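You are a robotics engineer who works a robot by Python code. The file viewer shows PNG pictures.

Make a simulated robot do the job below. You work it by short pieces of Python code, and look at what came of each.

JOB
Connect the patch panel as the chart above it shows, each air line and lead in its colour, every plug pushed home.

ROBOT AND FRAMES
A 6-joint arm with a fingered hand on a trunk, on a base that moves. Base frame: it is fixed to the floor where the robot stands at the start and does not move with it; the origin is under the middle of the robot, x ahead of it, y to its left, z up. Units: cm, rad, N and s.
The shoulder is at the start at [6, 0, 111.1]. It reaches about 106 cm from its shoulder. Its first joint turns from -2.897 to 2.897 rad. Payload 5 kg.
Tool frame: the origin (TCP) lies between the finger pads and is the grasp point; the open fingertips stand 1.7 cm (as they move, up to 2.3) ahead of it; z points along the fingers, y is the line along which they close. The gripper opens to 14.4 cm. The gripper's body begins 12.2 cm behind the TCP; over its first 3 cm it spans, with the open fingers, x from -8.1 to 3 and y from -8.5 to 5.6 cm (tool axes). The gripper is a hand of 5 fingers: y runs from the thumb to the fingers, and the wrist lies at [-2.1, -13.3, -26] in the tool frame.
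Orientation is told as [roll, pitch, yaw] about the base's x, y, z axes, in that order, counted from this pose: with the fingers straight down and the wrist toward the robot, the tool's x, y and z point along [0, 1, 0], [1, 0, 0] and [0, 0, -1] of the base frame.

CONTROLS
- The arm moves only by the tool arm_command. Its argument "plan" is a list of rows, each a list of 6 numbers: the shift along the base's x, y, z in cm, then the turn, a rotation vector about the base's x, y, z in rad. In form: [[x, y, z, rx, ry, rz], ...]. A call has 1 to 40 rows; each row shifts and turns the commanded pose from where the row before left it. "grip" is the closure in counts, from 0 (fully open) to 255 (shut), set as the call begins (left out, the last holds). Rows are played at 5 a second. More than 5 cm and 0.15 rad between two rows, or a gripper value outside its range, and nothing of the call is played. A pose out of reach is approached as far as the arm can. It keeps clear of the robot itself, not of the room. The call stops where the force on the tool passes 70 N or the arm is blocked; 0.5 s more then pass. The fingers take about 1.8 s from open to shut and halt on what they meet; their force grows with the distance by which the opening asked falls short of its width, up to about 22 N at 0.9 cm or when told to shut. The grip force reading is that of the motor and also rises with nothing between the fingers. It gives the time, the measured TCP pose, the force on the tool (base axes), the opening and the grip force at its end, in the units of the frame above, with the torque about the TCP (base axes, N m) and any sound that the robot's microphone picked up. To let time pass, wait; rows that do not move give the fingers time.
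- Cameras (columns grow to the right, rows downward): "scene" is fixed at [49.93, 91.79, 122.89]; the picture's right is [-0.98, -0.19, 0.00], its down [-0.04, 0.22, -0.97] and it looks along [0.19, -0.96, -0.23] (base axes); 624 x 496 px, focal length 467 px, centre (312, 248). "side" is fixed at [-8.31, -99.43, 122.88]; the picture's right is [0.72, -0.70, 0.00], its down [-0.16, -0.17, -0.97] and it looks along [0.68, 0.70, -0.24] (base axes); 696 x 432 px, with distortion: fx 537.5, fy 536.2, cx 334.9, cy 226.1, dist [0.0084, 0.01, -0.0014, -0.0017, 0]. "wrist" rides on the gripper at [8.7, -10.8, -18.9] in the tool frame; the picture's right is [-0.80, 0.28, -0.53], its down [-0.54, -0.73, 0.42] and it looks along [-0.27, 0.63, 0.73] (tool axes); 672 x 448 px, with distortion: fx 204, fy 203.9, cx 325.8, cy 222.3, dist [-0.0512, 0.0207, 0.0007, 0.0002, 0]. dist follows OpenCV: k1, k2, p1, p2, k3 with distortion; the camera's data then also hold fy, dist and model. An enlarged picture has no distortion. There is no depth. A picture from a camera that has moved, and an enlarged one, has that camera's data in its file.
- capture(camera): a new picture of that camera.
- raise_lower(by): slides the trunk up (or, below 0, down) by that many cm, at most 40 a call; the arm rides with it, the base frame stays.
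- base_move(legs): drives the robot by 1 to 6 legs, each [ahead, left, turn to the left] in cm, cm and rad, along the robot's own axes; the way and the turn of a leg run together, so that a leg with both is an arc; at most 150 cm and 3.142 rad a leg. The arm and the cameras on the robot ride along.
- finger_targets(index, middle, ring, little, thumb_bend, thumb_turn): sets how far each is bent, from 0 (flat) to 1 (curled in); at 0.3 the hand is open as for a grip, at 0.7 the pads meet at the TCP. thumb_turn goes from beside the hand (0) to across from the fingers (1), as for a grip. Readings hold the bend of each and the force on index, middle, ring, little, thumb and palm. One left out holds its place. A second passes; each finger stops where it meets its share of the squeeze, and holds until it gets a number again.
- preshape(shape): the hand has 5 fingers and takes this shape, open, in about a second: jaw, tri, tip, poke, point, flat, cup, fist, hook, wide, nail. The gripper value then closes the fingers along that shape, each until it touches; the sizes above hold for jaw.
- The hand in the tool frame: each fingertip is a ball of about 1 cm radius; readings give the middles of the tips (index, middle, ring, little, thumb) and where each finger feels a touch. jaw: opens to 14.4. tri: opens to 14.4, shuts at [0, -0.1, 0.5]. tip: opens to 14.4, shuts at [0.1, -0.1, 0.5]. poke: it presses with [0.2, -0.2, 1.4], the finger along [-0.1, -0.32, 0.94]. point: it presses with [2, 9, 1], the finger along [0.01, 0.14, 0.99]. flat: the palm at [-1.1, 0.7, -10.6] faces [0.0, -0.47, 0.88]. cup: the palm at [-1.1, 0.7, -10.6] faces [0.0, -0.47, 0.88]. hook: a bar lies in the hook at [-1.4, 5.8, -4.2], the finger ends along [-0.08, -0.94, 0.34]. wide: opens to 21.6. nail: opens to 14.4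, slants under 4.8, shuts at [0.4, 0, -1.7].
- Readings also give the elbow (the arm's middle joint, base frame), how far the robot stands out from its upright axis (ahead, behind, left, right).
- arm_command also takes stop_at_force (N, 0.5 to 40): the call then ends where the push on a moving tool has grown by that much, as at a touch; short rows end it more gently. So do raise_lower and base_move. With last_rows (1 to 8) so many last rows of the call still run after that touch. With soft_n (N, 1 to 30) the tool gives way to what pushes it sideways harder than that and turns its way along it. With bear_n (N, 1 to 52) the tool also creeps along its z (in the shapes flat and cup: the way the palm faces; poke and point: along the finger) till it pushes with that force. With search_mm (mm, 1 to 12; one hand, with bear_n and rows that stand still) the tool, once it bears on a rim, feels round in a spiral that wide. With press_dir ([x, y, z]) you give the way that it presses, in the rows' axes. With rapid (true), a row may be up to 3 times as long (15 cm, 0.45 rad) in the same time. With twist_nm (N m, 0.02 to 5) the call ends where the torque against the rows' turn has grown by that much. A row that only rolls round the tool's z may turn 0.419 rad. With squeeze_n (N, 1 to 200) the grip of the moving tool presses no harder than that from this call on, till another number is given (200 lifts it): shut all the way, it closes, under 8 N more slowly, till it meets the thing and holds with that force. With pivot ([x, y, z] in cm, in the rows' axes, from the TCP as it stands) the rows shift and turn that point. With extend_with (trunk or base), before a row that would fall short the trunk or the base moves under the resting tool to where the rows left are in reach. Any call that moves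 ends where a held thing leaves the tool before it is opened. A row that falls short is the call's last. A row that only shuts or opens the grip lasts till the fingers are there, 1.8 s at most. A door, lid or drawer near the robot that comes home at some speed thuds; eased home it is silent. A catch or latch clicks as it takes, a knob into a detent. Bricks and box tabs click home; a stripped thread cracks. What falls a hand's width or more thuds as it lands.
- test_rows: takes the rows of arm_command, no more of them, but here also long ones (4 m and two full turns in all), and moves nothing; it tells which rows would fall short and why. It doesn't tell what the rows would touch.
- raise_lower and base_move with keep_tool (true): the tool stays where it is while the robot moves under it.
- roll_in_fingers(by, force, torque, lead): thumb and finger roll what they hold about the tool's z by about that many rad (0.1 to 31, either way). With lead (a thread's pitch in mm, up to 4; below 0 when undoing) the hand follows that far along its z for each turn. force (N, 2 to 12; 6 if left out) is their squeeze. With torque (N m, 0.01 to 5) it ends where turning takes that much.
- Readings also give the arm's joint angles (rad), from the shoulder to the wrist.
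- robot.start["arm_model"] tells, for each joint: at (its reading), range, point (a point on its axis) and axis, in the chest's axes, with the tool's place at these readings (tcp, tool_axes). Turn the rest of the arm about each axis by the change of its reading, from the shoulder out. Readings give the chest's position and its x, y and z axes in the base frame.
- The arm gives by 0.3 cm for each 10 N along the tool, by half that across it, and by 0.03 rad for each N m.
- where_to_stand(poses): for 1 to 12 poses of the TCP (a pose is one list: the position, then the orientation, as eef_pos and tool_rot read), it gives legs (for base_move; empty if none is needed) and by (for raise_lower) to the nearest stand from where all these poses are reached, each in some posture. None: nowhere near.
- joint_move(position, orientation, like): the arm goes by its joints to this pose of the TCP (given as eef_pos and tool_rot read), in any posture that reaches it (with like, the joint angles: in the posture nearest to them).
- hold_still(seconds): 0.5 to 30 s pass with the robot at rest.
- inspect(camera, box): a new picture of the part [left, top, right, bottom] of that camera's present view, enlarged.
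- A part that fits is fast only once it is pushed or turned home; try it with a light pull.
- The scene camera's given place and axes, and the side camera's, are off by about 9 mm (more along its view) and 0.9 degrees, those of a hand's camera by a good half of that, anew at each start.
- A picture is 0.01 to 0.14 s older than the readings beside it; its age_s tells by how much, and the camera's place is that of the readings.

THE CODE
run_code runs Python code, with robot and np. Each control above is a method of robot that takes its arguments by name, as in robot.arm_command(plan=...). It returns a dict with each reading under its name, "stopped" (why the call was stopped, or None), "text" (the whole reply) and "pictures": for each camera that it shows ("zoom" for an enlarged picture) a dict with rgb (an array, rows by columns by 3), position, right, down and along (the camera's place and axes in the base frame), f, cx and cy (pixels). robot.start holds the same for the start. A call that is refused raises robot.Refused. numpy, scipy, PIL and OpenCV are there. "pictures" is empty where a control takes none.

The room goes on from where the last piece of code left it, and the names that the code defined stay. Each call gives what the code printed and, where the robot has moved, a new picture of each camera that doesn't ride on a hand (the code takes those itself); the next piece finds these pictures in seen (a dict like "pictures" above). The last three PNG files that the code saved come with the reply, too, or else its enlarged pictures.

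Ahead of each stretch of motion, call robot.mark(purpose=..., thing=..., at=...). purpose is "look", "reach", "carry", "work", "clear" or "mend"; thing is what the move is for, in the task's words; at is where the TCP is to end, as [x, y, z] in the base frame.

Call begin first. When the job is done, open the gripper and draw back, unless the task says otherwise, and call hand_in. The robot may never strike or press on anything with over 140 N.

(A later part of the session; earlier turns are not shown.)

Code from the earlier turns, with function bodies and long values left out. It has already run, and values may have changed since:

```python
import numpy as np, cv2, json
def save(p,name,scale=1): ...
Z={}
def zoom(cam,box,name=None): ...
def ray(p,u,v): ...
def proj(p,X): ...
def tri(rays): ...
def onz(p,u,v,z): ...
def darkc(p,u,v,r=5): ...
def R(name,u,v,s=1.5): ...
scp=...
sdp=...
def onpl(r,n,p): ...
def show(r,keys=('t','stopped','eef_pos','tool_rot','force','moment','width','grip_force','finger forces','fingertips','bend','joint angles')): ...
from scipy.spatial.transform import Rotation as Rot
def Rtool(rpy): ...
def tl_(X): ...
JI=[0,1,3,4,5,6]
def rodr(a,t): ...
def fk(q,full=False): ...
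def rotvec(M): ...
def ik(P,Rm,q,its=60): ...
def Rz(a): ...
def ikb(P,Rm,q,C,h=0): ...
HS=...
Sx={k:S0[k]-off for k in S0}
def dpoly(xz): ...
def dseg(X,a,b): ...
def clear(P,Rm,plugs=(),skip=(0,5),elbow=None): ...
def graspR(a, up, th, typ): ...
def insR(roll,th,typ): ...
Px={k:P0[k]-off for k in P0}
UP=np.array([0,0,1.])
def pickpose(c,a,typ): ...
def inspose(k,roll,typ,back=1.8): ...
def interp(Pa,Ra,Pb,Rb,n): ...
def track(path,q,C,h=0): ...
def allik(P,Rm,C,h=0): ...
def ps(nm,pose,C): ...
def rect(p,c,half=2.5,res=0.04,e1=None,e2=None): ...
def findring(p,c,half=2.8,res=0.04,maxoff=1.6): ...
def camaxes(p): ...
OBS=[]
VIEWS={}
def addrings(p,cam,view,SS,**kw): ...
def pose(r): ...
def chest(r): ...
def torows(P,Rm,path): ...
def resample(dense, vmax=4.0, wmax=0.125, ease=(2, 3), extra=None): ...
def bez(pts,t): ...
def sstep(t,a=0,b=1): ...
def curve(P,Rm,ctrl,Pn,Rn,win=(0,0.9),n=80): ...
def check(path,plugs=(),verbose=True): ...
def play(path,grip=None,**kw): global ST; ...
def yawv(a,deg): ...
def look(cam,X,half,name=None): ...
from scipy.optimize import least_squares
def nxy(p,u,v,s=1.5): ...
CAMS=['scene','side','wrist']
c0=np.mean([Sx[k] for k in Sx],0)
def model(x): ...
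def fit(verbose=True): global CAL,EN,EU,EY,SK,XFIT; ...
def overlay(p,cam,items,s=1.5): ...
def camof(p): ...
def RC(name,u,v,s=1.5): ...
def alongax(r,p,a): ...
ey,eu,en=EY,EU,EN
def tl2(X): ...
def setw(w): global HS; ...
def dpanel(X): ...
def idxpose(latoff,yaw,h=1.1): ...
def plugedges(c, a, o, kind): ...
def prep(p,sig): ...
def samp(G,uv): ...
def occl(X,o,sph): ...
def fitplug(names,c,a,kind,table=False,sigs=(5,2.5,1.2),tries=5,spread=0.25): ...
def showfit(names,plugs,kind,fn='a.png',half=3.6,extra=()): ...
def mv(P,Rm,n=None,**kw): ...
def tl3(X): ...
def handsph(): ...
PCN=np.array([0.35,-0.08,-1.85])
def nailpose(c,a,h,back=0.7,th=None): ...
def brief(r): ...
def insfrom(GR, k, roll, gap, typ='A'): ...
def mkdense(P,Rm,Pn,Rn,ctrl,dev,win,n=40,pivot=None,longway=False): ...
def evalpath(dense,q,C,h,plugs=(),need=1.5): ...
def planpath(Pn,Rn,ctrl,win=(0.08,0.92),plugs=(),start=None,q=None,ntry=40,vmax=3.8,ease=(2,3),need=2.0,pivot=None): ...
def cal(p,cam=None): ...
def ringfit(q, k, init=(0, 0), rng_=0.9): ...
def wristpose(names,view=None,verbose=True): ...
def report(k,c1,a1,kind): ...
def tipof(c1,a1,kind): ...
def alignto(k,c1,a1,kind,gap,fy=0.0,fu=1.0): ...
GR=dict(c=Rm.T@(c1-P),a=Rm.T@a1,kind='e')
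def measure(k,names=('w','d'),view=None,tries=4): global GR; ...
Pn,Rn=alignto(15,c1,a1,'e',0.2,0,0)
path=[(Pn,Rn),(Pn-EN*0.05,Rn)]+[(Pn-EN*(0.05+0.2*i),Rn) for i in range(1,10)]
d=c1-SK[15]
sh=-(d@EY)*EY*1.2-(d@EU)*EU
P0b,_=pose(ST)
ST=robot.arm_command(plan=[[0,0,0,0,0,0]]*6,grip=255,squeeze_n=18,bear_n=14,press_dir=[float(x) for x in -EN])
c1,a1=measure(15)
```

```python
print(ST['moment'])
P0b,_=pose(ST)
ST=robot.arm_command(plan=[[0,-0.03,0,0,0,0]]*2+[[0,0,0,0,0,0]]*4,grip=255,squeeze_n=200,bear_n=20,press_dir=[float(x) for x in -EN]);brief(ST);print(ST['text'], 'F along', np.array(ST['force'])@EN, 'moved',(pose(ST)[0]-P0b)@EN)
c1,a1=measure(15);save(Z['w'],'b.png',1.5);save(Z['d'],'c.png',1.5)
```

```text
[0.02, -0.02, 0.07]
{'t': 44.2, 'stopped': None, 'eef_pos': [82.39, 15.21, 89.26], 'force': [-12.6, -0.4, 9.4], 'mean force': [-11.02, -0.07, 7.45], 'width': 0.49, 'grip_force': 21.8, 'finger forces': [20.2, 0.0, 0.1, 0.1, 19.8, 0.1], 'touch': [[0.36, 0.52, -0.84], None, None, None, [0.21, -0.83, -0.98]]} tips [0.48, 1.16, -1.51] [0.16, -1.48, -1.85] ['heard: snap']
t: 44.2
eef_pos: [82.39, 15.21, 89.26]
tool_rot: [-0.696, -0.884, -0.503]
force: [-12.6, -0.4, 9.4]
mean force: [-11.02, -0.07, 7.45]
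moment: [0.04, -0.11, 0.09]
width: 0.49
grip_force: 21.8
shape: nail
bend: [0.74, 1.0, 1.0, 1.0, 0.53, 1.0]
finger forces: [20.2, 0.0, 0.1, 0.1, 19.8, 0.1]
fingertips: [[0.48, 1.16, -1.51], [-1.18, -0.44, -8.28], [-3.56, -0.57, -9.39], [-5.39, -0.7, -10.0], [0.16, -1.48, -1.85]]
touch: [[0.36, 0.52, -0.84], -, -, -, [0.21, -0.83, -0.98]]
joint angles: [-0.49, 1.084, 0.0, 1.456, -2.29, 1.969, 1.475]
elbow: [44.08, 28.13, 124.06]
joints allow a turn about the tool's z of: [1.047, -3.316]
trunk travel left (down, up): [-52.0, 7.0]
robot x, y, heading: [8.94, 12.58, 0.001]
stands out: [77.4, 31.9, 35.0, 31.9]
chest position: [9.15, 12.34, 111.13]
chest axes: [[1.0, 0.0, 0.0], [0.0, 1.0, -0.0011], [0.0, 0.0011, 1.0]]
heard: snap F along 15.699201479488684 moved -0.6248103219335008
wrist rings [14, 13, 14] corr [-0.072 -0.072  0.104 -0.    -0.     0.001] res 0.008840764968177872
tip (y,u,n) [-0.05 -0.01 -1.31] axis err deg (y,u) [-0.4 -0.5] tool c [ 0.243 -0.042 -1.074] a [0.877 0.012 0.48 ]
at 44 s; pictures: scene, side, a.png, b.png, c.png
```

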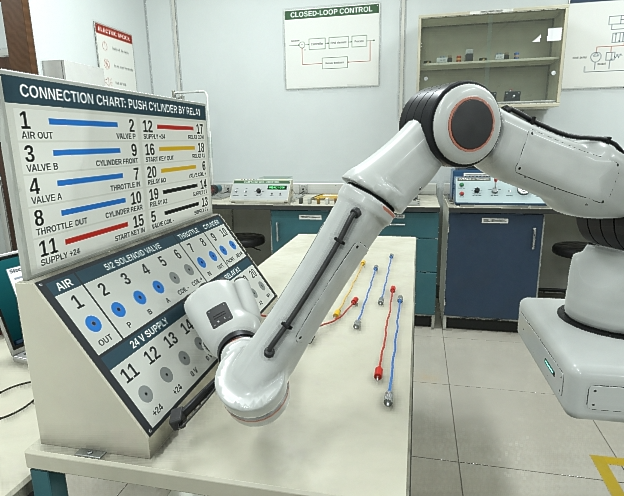

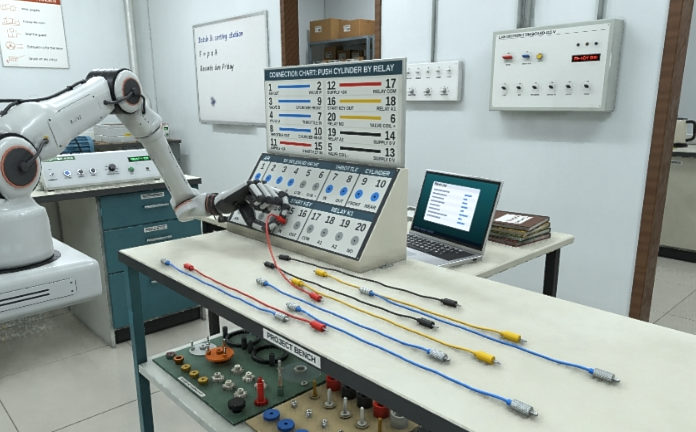

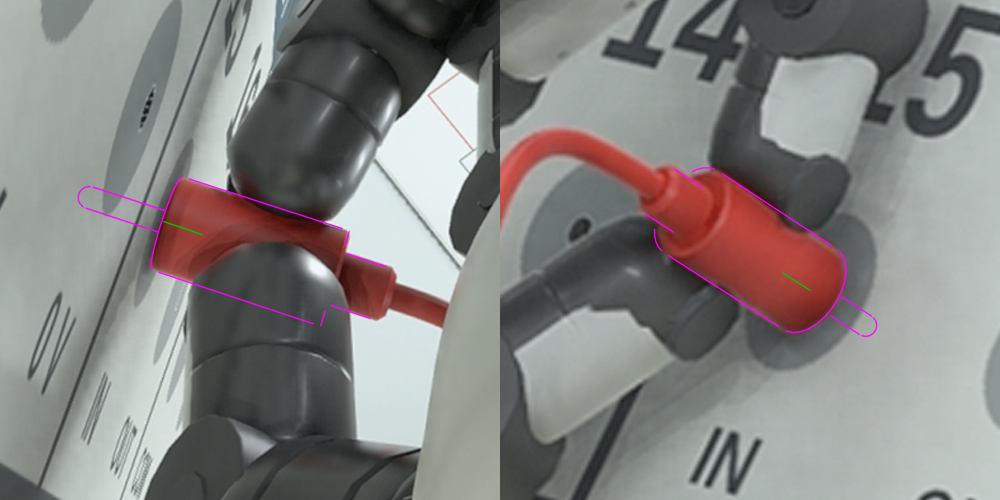

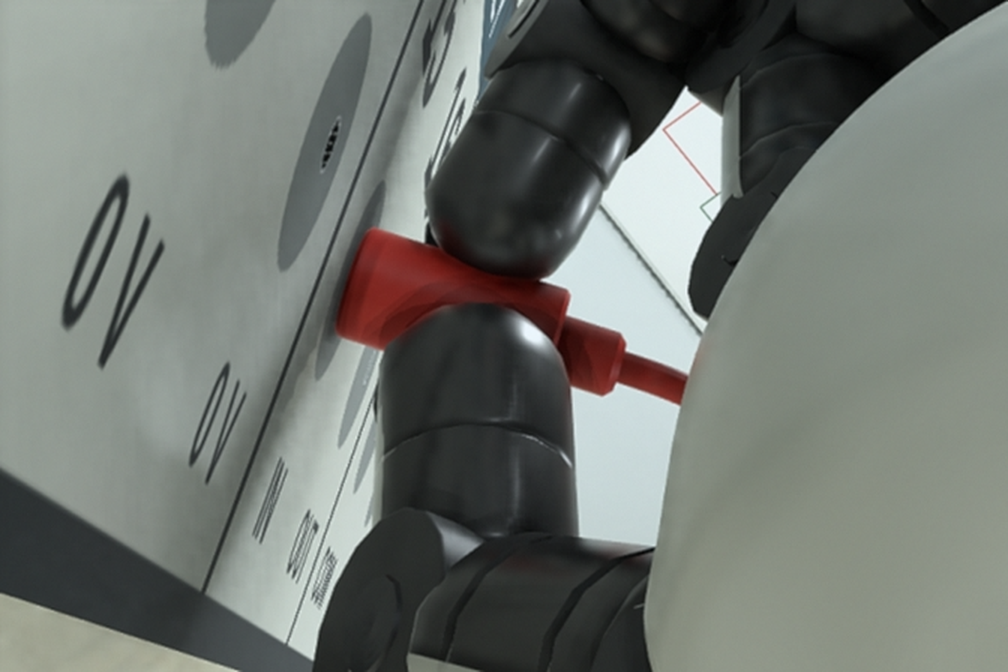

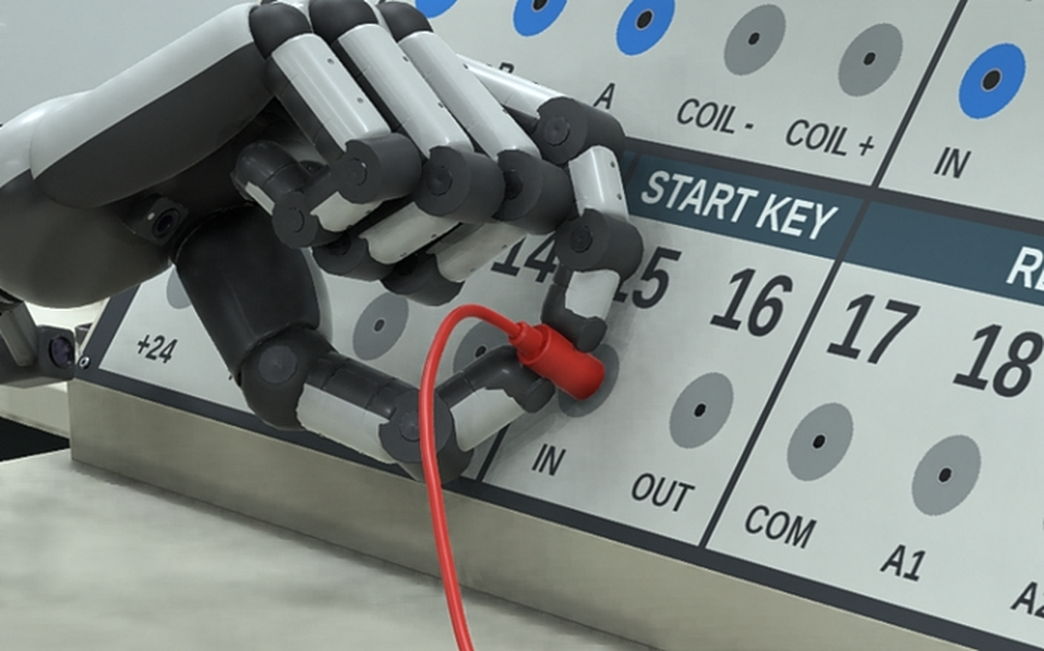

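```python
P0b,_=pose(ST)
ST=robot.arm_command(plan=[[0,0,0,0,0,0]]*6,bear_n=4,press_dir=[float(x) for x in EN]);brief(ST);print('F along', np.array(ST['force'])@EN, 'moved',(pose(ST)[0]-P0b)@EN)
c1,a1=measure(15,view='w5',tries=2)
X=onz(cal(robot.start['pictures']['side']),316,297,82.8);print(X)
save(look('side',X+[3,6,0],13,'d'),'b.png',1.5);save(look('scene',X,8,'s'),'c.png',1.5)
```

```text
{'t': 45.9, 'stopped': None, 'eef_pos': [81.97, 15.21, 89.59], 'force': [0.6, -1.7, -1.5], 'mean force': [0.8, -0.78, -1.45], 'width': 0.32, 'grip_force': 21.9, 'finger forces': [18.3, 0.0, 0.1, 0.0, 19.6, 0.0], 'touch': [[0.59, 0.61, -0.86], None, None, None, [0.51, -0.74, -0.91]]} tips [0.59, 1.16, -1.46] [0.47, -1.57, -1.82] []
F along -1.393465219323554 moved 0.5332002703059263
wrist rings [14, 15, 13, 14, 15] corr [ 0.014 -0.054  0.142  0.    -0.     0.002] res 0.009541907168953978
tip (y,u,n) [ 0.12 -0.04 -1.28] axis err deg (y,u) [ 3.5 -0.2] tool c [ 0.683 -0.1   -0.827] a [ 0.908 -0.     0.419]
[ 61.124 -21.342  82.8  ]
at 46 s; pictures: scene, side, a.png, b.png, c.png
```

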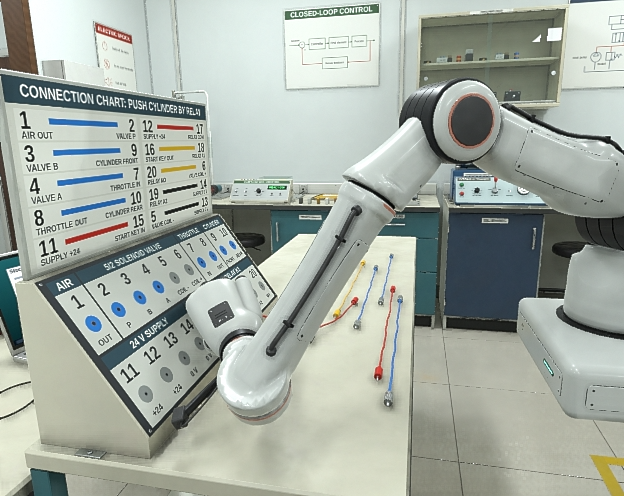

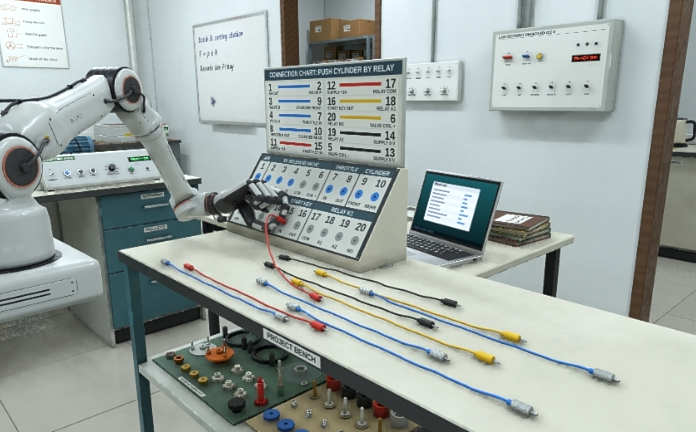

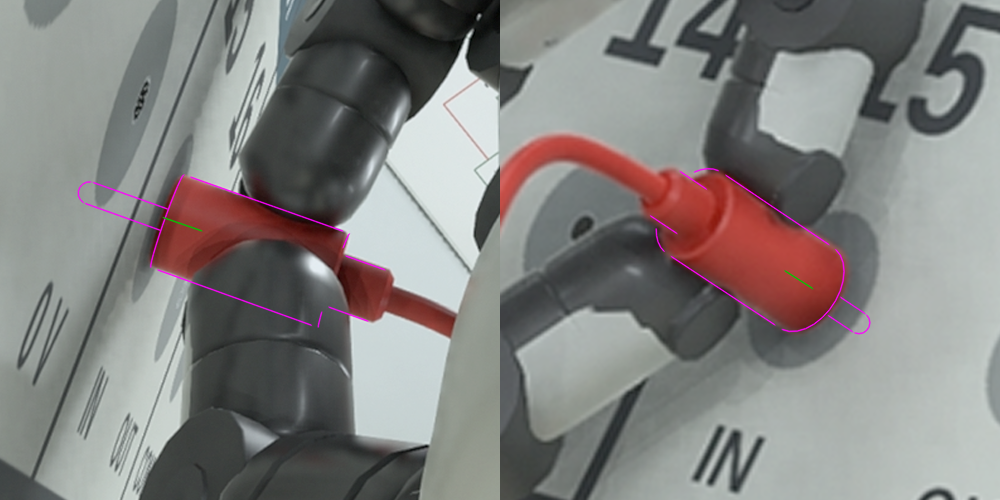

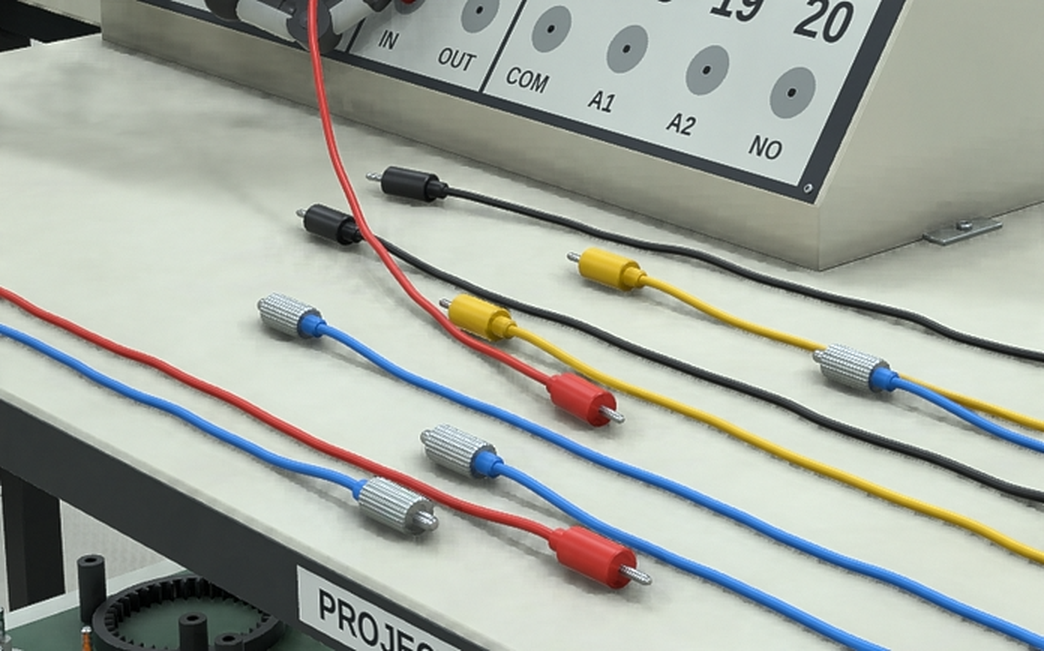

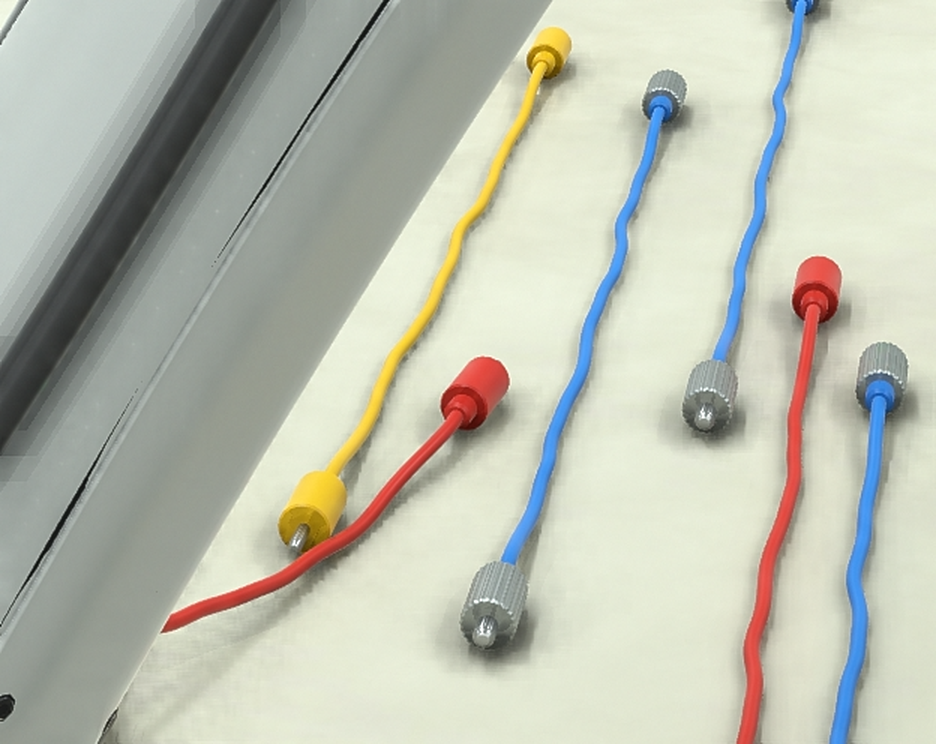

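```python
DONE={15:'R2a'}
look('side',X,4,'d');look('scene',X,4,'s')
c,a,s=fitplug(['s','d'],X,[-0.2,-1,0],'e',table=True,tries=5);print(c,a,s);showfit(['s','d'],[(c,a)],'e')
THA=np.radians(32);C,h=chest(ST);setw(2.5)
ps('R2b',nailpose(c,a,1.3),C)
for pos in [(55,-28),(60,0),(60,-38),(63,-52),(70,-15),(73,-44),(78,-43)]:
    for yw in (10,0,-15,-30,-45):
        pp=nailpose([*pos,0],yawv([0,-1,0],yw),1.3);ps('%s %d'%(pos,yw),pp,C)
for k in (11,12,1,2,20,10): ps('ins %d'%k,insfrom(GR,k,75,-1.3),C)
```

```text
[ 61.058 -21.394  82.79 ] [-0.152 -0.988  0.   ] 81.23100721091302
R2b                [ 0.32  0.99  1.32 -1.11  1.81  2.83]
(55, -28) 10       [ 0.43  0.78  1.73 -1.24  1.37  2.91]   [ 0.43  0.78  1.73  2.68 -1.37  0.55]
(55, -28) 0        [ 0.44  0.85  1.59 -1.17  1.53  2.88]   [ 0.44  0.85  1.59  2.86 -1.53  0.63]
(55, -28) -15      [ 0.47  0.96  1.38 -1.12  1.76  2.84]
(55, -28) -30      [ 0.52  1.08  1.15 -1.1   2.01  2.81]
(55, -28) -45      [ 0.57  1.2   0.91 -1.12  2.27  2.77]   [ 0.57  1.2   0.91 -2.62 -2.27  1.28]
(60, 0) 10         
(60, 0) 0          
(60, 0) -15        [ 0.01  0.92  1.46 -2.8  -1.89  1.16]
(60, 0) -30        [ 0.09  0.98  1.34 -2.6  -2.01  1.34]
(60, 0) -45        [ 0.16  1.02  1.25 -2.42 -2.09  1.52]
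(60, -38) 10       [ 0.54  0.97  1.35 -1.28  1.46  2.68]   [ 0.54  0.97  1.35  2.71 -1.46  0.38]
(60, -38) 0        [ 0.54  1.07  1.16 -1.25  1.66  2.62]
(60, -38) -15      [ 0.56  1.25  0.82 -1.3   2.02  2.5 ]
(60, -38) -30      
(60, -38) -45      
(63, -52) 10       [ 0.68  1.34  0.64 -1.33  1.64  2.26]   [ 0.68  1.34  0.63  2.79 -1.64  0.1 ]
(63, -52) 0        
(63, -52) -15      
(63, -52) -30      
(63, -52) -45      
(70, -15) 10       [ 0.15  1.02  1.26 -1.18  1.76  2.74]
(70, -15) 0        [ 0.17  1.11  1.08 -1.18  1.95  2.7 ]
(70, -15) -15      [ 0.22  1.27  0.77 -1.26  2.29  2.59]   [ 0.22  1.28  0.77 -2.72 -2.29  1.12]
(70, -15) -30      
(70, -15) -45      
(73, -44) 10       
(73, -44) 0        
(73, -44) -15      
(73, -44) -30      
(73, -44) -45      
(78, -43) 10       
(78, -43) 0        
(78, -43) -15      
(78, -43) -30      
(78, -43) -45      
ins 11             [-0.76  1.65  0.35 -2.47  2.37  0.63]   [-0.76  1.79  0.07  2.4  -2.36 -0.87]   [-0.76  1.65  0.34  2.44 -2.37 -0.73]
ins 12             [-0.7   1.39  0.85 -2.38  2.28  0.95]   [-0.7   1.39  0.85  2.42 -2.28 -0.54]
ins 1              
ins 2              [-0.64  1.44  0.48 -2.41  2.18  0.69]   [-0.64  1.44  0.48  2.26 -2.18 -0.92]
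ins 20             [-0.01  0.99  1.73 -2.63  1.81  1.75]   [-0.01  0.99  1.73  1.64 -1.81 -0.25]
ins 10             [-0.01  0.89  1.56 -2.53  1.64  1.59]   [-0.01  0.89  1.56  1.6  -1.64 -0.57]
at 46 s; pictures: a.png
```

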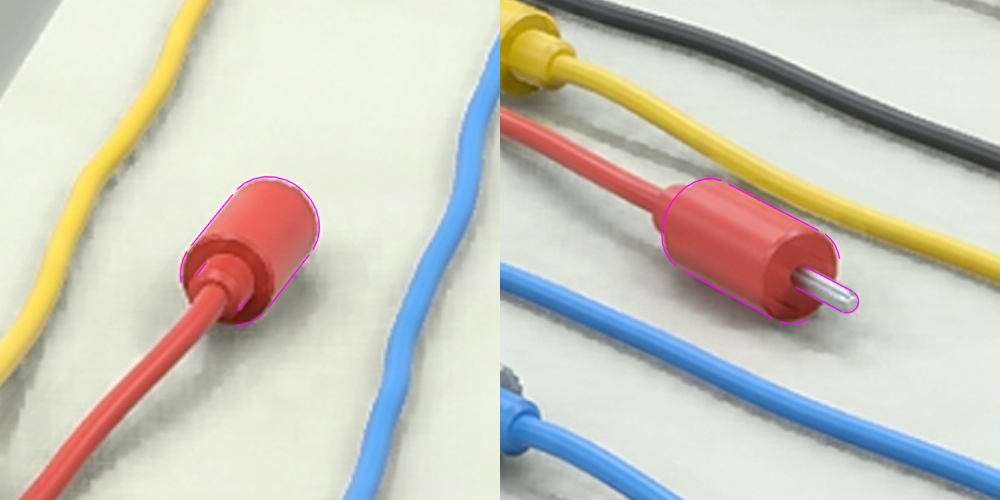

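```python
def fit(verbose=True):
    global CAL,SK,EY,EU,EN,XFIT,ey,eu,en
    wv=[v for v in VIEWS if VIEWS[v][0]=='wrist']
    def res(x):
        S,Rp,cam=model(x);out=[];VP={}
        for v,(cn,pos,M) in VIEWS.items():
            o=pos+M@cam[cn][0];Mr=M@cam[cn][1]
            if cn=='wrist':
                j=26+6*wv.index(v);o=o+x[j:j+3];Mr=Rot.from_rotvec(x[j+3:j+6]).as_matrix()@Mr
            VP[v]=(o,Mr)
        for v,k,xy in OBS:
            o,Mr=VP[v];c=(S[k]-o)@Mr;out+=list((c[:2]-xy*c[2])/0.02)
        for i,n in enumerate(CAMS):
            s=0.55 if n=='wrist' else 1
            out+=list(x[8+6*i:11+6*i]/(0.55*s))+list(x[11+6*i:14+6*i]/(0.009*s))
        for i in range(len(wv)): out+=list(x[26+6*i:29+6*i]/0.07)+list(x[29+6*i:32+6*i]/0.002)
        out.append(Rp[2,0]/0.001);out.append((c0[2]+x[2]-93.73)/0.05)
        return np.array(out)
    x=np.zeros(26+6*len(wv));x[:26]=XFIT[:26]
    s=least_squares(res,x);x=s.x;XFIT=x;cov=np.linalg.inv(s.jac.T@s.jac);sd_=np.sqrt(np.diag(cov))
    SK,Rp,CAL=model(x);EY,EU,EN=Rp.T;ey,eu,en=EY,EU,EN
    for k in SK: Sx[k]=SK[k]
    print('rms',np.sqrt(np.mean(s.fun[:2*len(OBS)]**2))*0.02,'centre',c0+x[:3],'+-',sd_[:3],'pitch',x[6:8],'EN',EN,'EY',EY)
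    for i,n in enumerate(CAMS): print(n,x[8+6*i:14+6*i],'+-',sd_[8+6*i:14+6*i])
    print(x[26:].reshape(-1,6)[:,:3].round(2).tolist())
fit()
for k in sorted(scp): Px[k]=tri([RC(*scp[k]),RC(*sdp[k])])[0]
ZT=float(np.mean([Px[k][2] for k in Px if k[0]!='B'])-0.7);print(ZT)
c,a,s=fitplug(['s','d'],c,a,'e',table=True,tries=2,spread=0.1);print(c,a,s)
def retreat(P,Rm,d1=3.2):
    # slide off the plug toward the palm, a little outward
    v=-Rm[:,2]+EN*0.15;v/=np.linalg.norm(v);return v
def goto_pick(c,a,h=2.4,fromsocket=True,lift=9,ntry=40):
    P,Rm=pose(ST);Pn,Rn=nailpose(c,a,h);B_=Pn+Rn@PCN;setw(2.5)
    if fromsocket:
        v=retreat(P,Rm);pre=[(P,Rm),(P,Rm),(P+v*0.5,Rm),(P+v*1.5,Rm)];P1=P+v*1.5;A_=P1+Rm@PCN
        qs,e=track(pre,ST['joint angles'],*chest(ST))
        path=pre+planpath(Pn,Rn,[A_+v*4+EN*3,A_+EN*12+[0,0,5],B_+[0,0,lift+3],B_+[0,0,lift*0.6]],win=(0.12,0.88),start=(P1,Rm),q=qs[-1],plugs=list(DONE),ease=(1,3),ntry=ntry,need=1.5)
    else:
        path=planpath(Pn,Rn,[P+Rm@PCN+[0,0,5],B_+[0,0,lift]],win=(0.05,0.85),plugs=list(DONE),ntry=ntry)
    return path
path=goto_pick(c,a);e,dq,cl,qs=check(path,list(DONE));print(qs[::3][:,JI].round(2));print(robot.test_rows(plan=torows(*pose(ST),path))['text'])
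```

```text
rms 0.005944252199235393 centre [86.915 13.371 93.717] +- [0.114 0.07  0.045] pitch [ 5.596 12.066] EN [-0.818  0.025  0.575] EY [0.03 1.   0.  ]
scene [-0.128  0.247  0.028  0.006  0.002  0.015] +- [0.203 0.121 0.175 0.001 0.002 0.002]
side [-0.349  0.034  0.673  0.003 -0.001  0.01 ] +- [0.209 0.176 0.263 0.001 0.002 0.001]
wrist [-0.058 -0.038  0.126 -0.002 -0.006 -0.005] +- [0.078 0.117 0.093 0.001 0.002 0.001]
[[-0.03, -0.01, 0.01], [-0.01, 0.01, -0.01], [-0.02, -0.03, 0.02], [0.05, 0.02, 0.01]]
81.99500540958243
[ 61.358 -21.284  82.695] [-0.328 -0.945  0.   ] 62.795019253403
plan cost 30.6 dev [0. 0. 0.] False min|q6| 1.99
rows 28 ikerr 0.000 max dq 0.11 clear table/panel/plugs [1.5 0.9 0.5] end q [ 0.35  1.06  1.16 -1.12  2.01  2.79]
[[-0.49  1.07  1.48 -2.29  1.97  1.47]
 [-0.51  1.06  1.48 -2.28  1.99  1.45]
 [-0.54  0.96  1.56 -2.28  2.2   1.45]
 [-0.46  0.98  1.5  -2.3   2.47  1.48]
 [-0.33  0.99  1.43 -2.26  2.64  1.59]
 [-0.18  0.99  1.37 -2.1   2.65  1.81]
 [-0.02  0.99  1.31 -1.84  2.53  2.1 ]
 [ 0.15  0.98  1.24 -1.55  2.35  2.39]
 [ 0.3   0.99  1.18 -1.24  2.14  2.66]
 [ 0.35  1.06  1.16 -1.12  2.01  2.79]]
every row is in reach
fingertips at the last pose, as now bent (base frame): [[60.3, -20.6, 84.2], [63.4, -16.2, 89.1], [64.5, -13.9, 88.6], [65.2, -12.2, 88.3], [63.0, -21.3, 84.4]]
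at 46 s; pictures: scene, side
```

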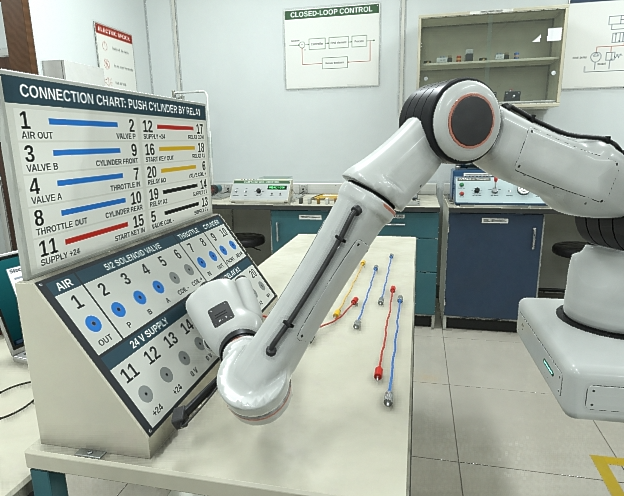

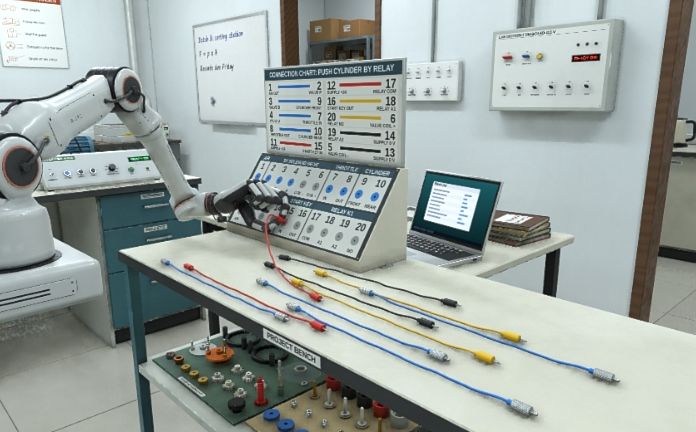

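```python
c,a,s=fitplug(['s','d'],[61.17,-21.38,82.7],[-0.152,-0.988,0],'e',table=True,tries=6,spread=0.15,sigs=(2.5,1.2));print(c,a,s);showfit(['s','d'],[(c,a)],'e')
path=goto_pick(c,a,ntry=10);e,dq,cl,qs=check(path,list(DONE))
```

```text
[ 61.148 -21.331  82.695] [-0.151 -0.989  0.   ] 81.05669536485196
plan cost 29.0 dev [0. 0. 0.] False min|q6| 1.83
rows 27 ikerr 0.000 max dq 0.10 clear table/panel/plugs [1.5 0.9 0.5] end q [ 0.32  0.97  1.33 -1.12  1.83  2.81]
at 46 s; pictures: a.png
```

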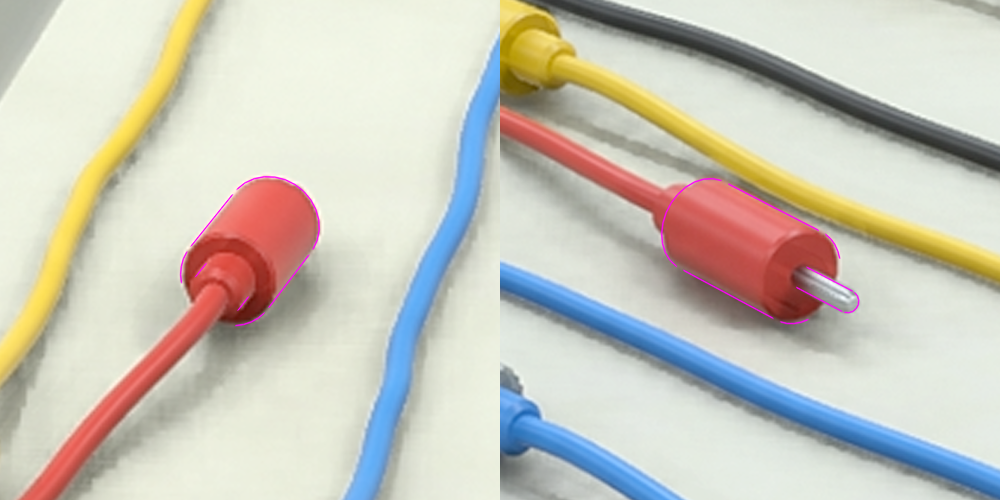

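```python
def release(dist=3.5,out=0.3):
    P,Rm=pose(ST);v=-Rm[:,2]+EN*out;v/=np.linalg.norm(v)
    path=[(P,Rm),(P,Rm)]+[(P+v*dist*f+EN*1.2*f*f,Rm) for f in (0.1,0.35,0.7,0.92,1)]
    robot.mark(purpose='clear',thing='seated plug',at=[float(x) for x in path[-1][0]])
    play(path,grip=213,stop_at_force=None) if False else play(path,grip=213)
release();brief(ST)
save(look('side',SK[15]+[-6,-6,-2],12,'d'),'b.png',1.5);save(look('wrist',SK[15]+EN*2,5,'w'),'c.png',1.5)
```

```text
t 49.0 stopped None pos [79.55 17.77 92.3 ] err [-0.08 -0.03  0.06] rot err [0.002 0.    0.002] F [0.7, -0.4, 0.2] w 2.47 ff [0.0, 0.0, 0.0, 0.1, 0.0, 0.1] q [-0.55  1.    1.54 -2.27  2.02  1.44] chest z 111.07
{'t': 49.0, 'stopped': None, 'eef_pos': [79.55, 17.77, 92.3], 'force': [0.7, -0.4, 0.2], 'mean force': None, 'width': 2.47, 'grip_force': 0.0, 'finger forces': [0.0, 0.0, 0.0, 0.1, 0.0, 0.1], 'touch': None} tips [0.29, 2.32, -1.61] [0.33, -2.3, -1.77] []
at 49 s; pictures: scene, side, b.png, c.png
```

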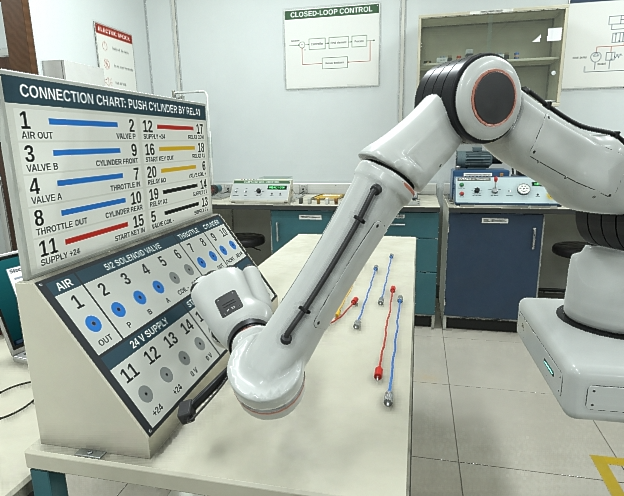

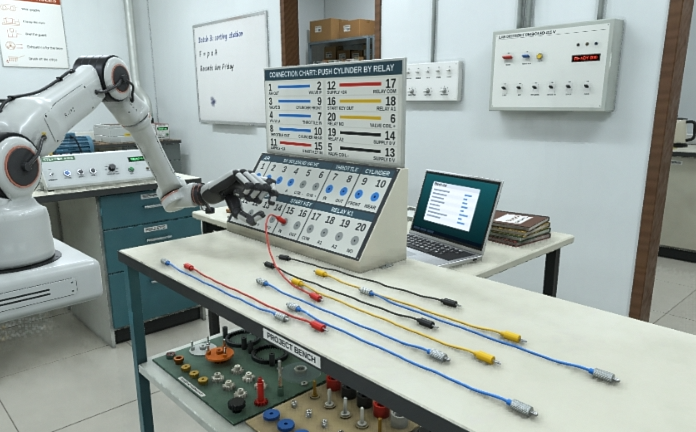

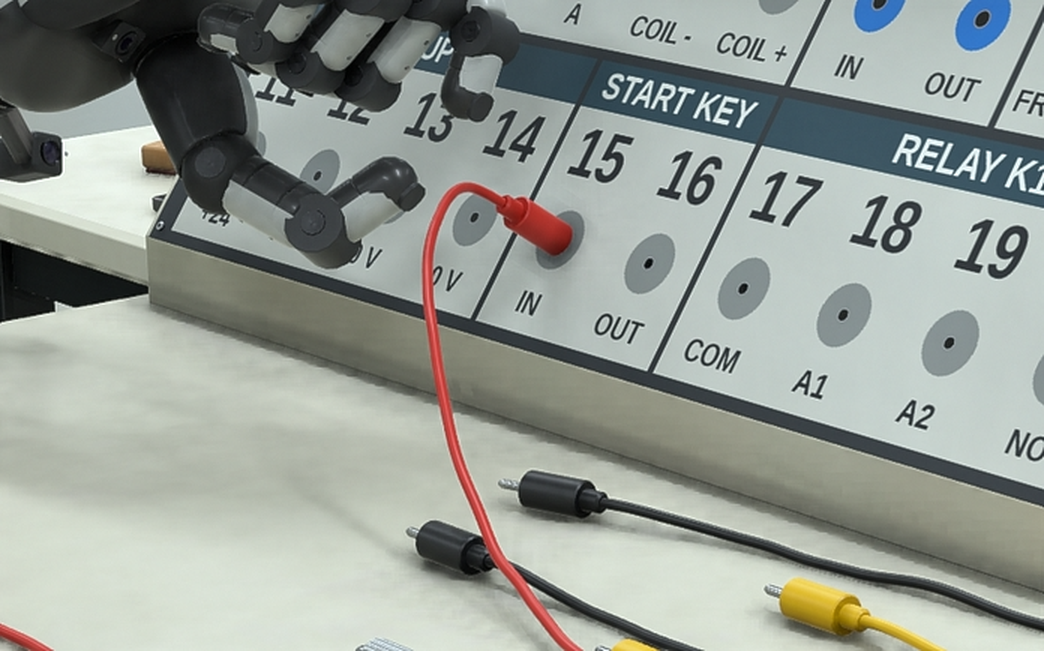

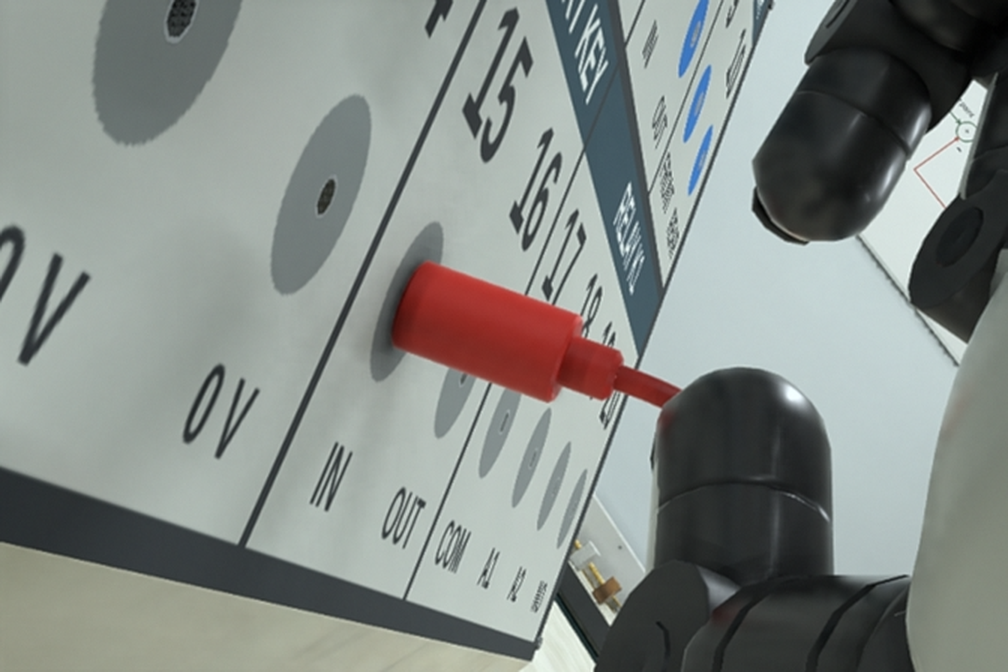

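```python
CABLES=[]
def hang(k,end):
    # rough course of a lead from socket k down to a point on the bench
    p0=SK[k]+EN*3.3;end=np.array(end,float);v=end-p0;v[2]=0;v/=np.linalg.norm(v);hz=p0[2]-ZT
    return np.array([bez([p0,p0+EN*5,p0+EN*4+v*(4+0.4*hz)-[0,0,hz*0.9],np.r_[(p0+EN*4+v*(10+0.7*hz))[:2],ZT+0.3]],t) for t in np.linspace(0,1,10)])
def cabledist(path,cabs):
    if not len(cabs): return 99
    Cb=np.vstack(cabs);out=[]
    for P,Rm in path:
        X=P+HS[:,:3]@Rm.T;out.append((np.linalg.norm(X[:,None]-Cb[None],axis=2).min(1)-HS[:,3]).min())
    return np.array(out).round(1)
def goto_pick(c,a,h=2.4,up=(-5,0,11),lift=12,ntry=30,win=(0.08,0.85),**kw):
    P,Rm=pose(ST);Pn,Rn=nailpose(c,a,h);B_=Pn+Rn@PCN;setw(2.5);A_=P+Rm@PCN
    return planpath(Pn,Rn,[A_+np.array(up),B_+[0,0,lift]+(A_-B_)*[0.15,0.15,0],B_+[0,0,lift*0.5]],win=win,plugs=list(DONE),ntry=ntry,need=1.5,**kw)
path=goto_pick(c,a,up=(-6,1,13),lift=17,ntry=10);check(path,list(DONE));print(cabledist(path,[hang(15,c)]))
robot.mark(purpose='reach',thing='red lead, other plug',at=[float(x) for x in path[-1][0]])
play(path)
def lookpick(c,a,kind,names=('w','s','d'),tries=4):
    for n,cam in (('w','wrist'),('s','scene'),('d','side')):
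        if n in names: look(cam,c,4,n)
    c,a,s=fitplug(list(names),c,a,kind,table=True,tries=tries,spread=0.15,sigs=(3.5,2,1.2));showfit(list(names),[(c,a)],kind,half=6)
    P,Rm=pose(ST);X=P+Rm@PCN;print('plug',c,a,'score %.0f'%s,'pinch rel (along,lat,h)',np.array([(X-c)@a,(X-c)@np.cross(a,UP),X[2]-ZT]).round(2),'yaw off',np.degrees(Rm[:,1]@a).round(1))
    return c,a
c,a=lookpick(c,a,'e')
```

```text
plan cost 29.2 dev [0. 0. 0.] False min|q6| 1.83
rows 24 ikerr 0.000 max dq 0.10 clear table/panel/plugs [1.5 5.8 3. ] end q [ 0.32  0.97  1.33 -1.12  1.83  2.81]
[ 3.8  4.9  5.8  6.1  6.5  7.2  7.9  8.8  9.4 10.2  9.6  8.5  7.9  8.   8.9 10.3 12.1 14.3 15.9 16.1 16.2 15.2 14.1 13.6]
t 54.2 stopped None pos [ 61.12 -21.19  82.9 ] err [0.05 0.11 0.26] rot err [-0.004  0.004  0.   ] F [-0.4, -0.8, -0.4] w 2.47 ff [0.1, 0.1, 0.1, 0.0, 0.0, 0.1] q [ 0.31  0.96  1.34 -1.12  1.83  2.82] chest z 111.15
plug [ 61.019 -21.425  82.695] [-0.153 -0.988  0.   ] score 79 pinch rel (along,lat,h) [-0.94 -0.15  2.66] yaw off 0.1
at 54 s; pictures: scene, side, a.png
```

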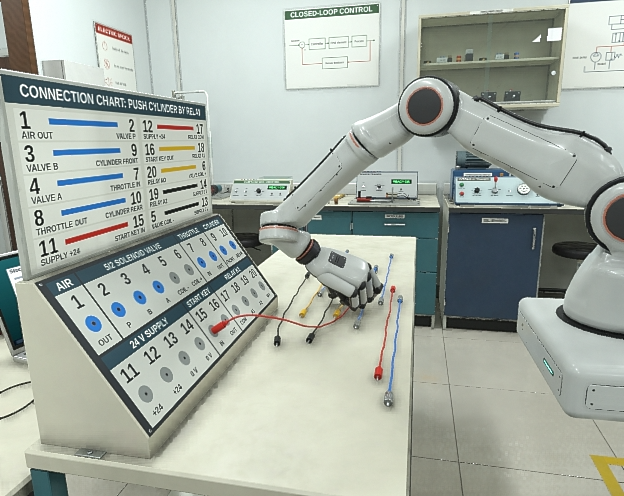

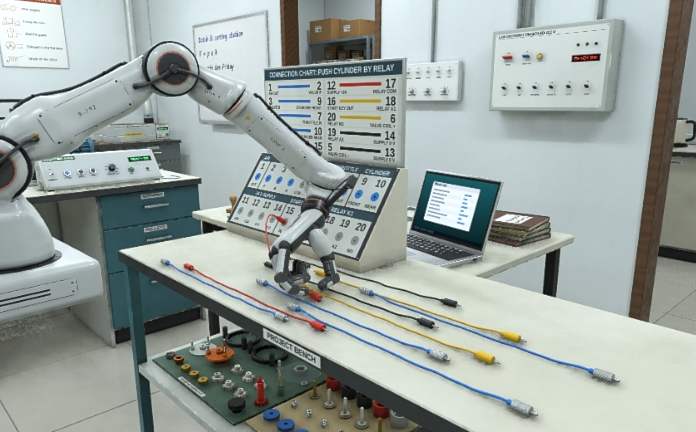

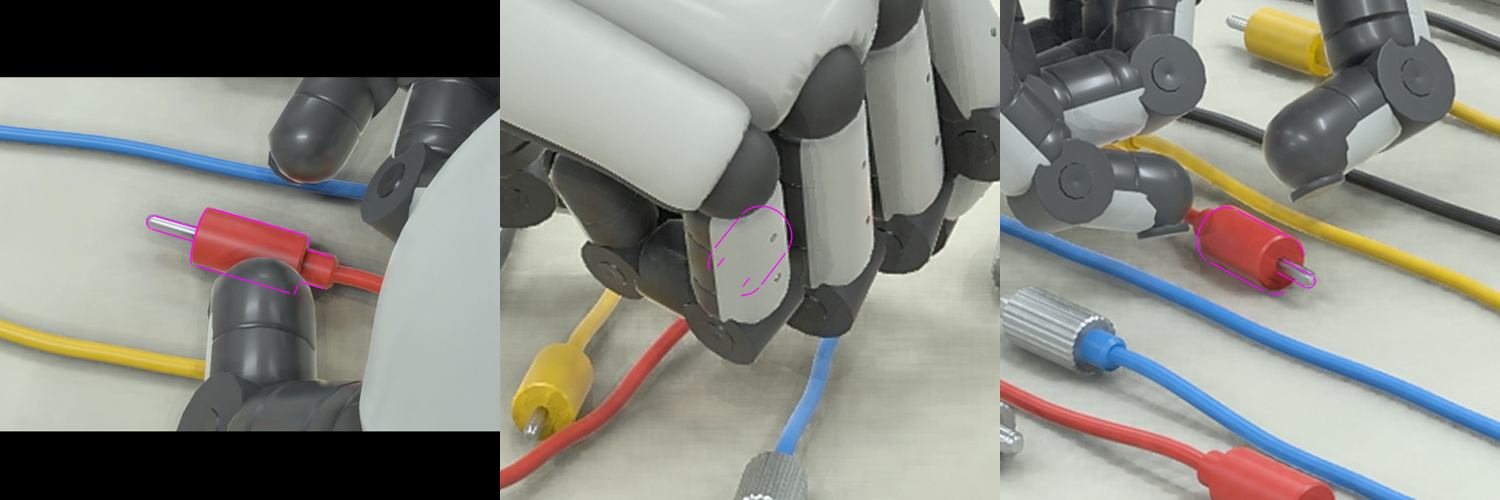

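```python
def descend(c,a,back=0.7,hend=1.05):
    P,Rm=pose(ST);Pn,Rn=nailpose(c,a,hend,back);dz=P[2]-Pn[2]
    path=[]
    for fz,fx in ((0.2,0.6),(0.45,1),(0.62,1),(0.75,1),(0.88,1),(1,1)):
        X=P+(Pn-P)*[fx,fx,fz];path.append((X,Rot.from_rotvec(rotvec(Rn@Rm.T)*fx).as_matrix()@Rm))
    play(path,stop_at_force=2.5);P,Rm=pose(ST);print('ball h',((P+Rm@PCN)[2]-ZT).round(2),'touch',ST.get('touch'))
descend(c,a)
c,a=lookpick(c,a,'e',('w','d'),tries=2);save(Z['d'],'b.png',1.5)
```

```text
t 55.6 stopped stopped in row 5: the force on the tool changed by as much as was asked; the commanded pose now lies on the row's line, as far along as the tool got pos [ 60.78 -21.45  81.9 ] err [-0.16 -0.05  0.61] rot err [ 0.005 -0.002 -0.003] F [0.5, 1.1, 1.4] w 2.45 ff [0.0, 0.0, 0.1, 0.1, 0.0, 0.1] q [ 0.32  0.98  1.33 -1.11  1.81  2.83] chest z 111.15
ball h 1.66 touch None
plug [ 61.129 -21.349  82.695] [-0.153 -0.988  0.   ] score 72 pinch rel (along,lat,h) [-0.52  0.25  1.66] yaw off -0.2
at 56 s; pictures: scene, side, a.png, b.png
```

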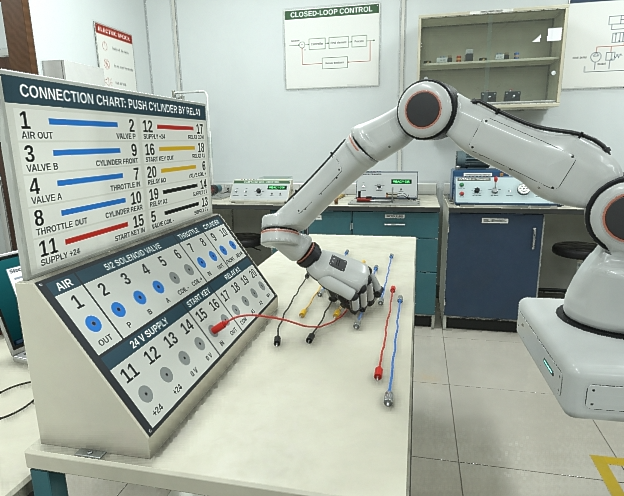

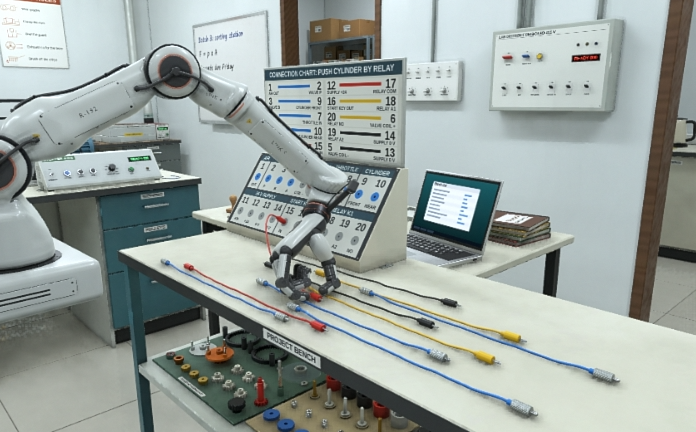

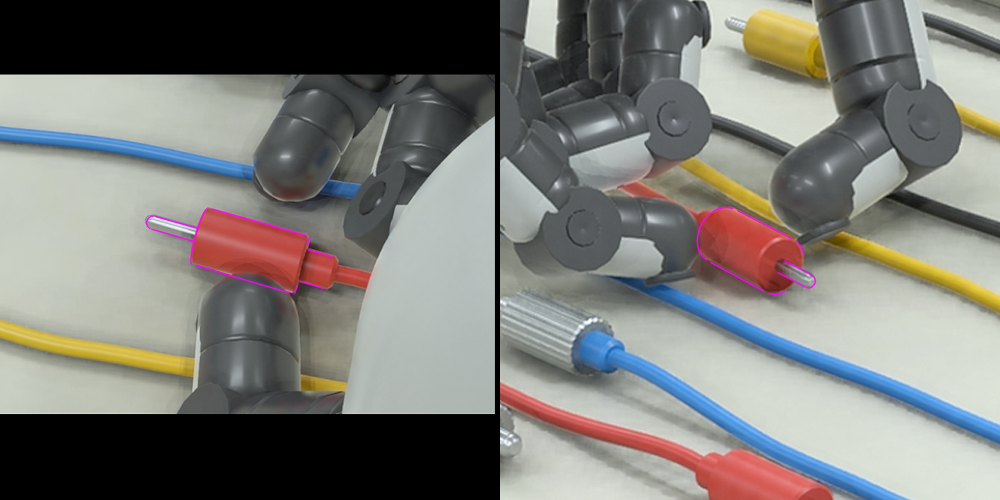

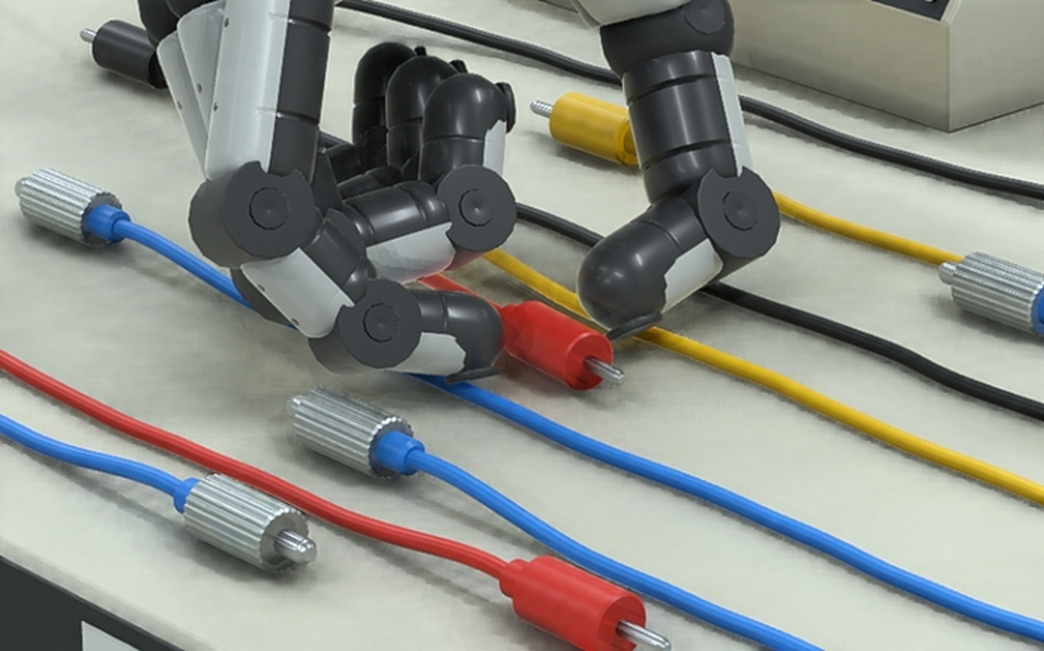

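```python
sh=-np.cross(a,UP)*0.2-a*0.15
ST=robot.arm_command(plan=[list(sh)+[0,0,0]]+[[0,0,0,0,0,0]]*4,bear_n=3,press_dir=[0,0,-1]);brief(ST)
c,a=lookpick(c,a,'e',('w','d'),tries=2);save(Z['d'],'b.png',1.5)
```

```text
{'t': 57.1, 'stopped': None, 'eef_pos': [61.17, -21.43, 81.7], 'force': [-1.0, -0.2, 2.4], 'mean force': [-1.06, -0.46, 2.75], 'width': 2.42, 'grip_force': 0.1, 'finger forces': [0.0, 0.0, 0.1, 0.0, 0.0, 0.1], 'touch': None} tips [0.26, 2.23, -1.6] [0.33, -2.3, -1.77] []
plug [ 61.056 -21.439  82.695] [-0.152 -0.988  0.   ] score 69 pinch rel (along,lat,h) [-0.7  -0.19  1.46] yaw off -0.2
at 57 s; pictures: scene, side, a.png, b.png
```

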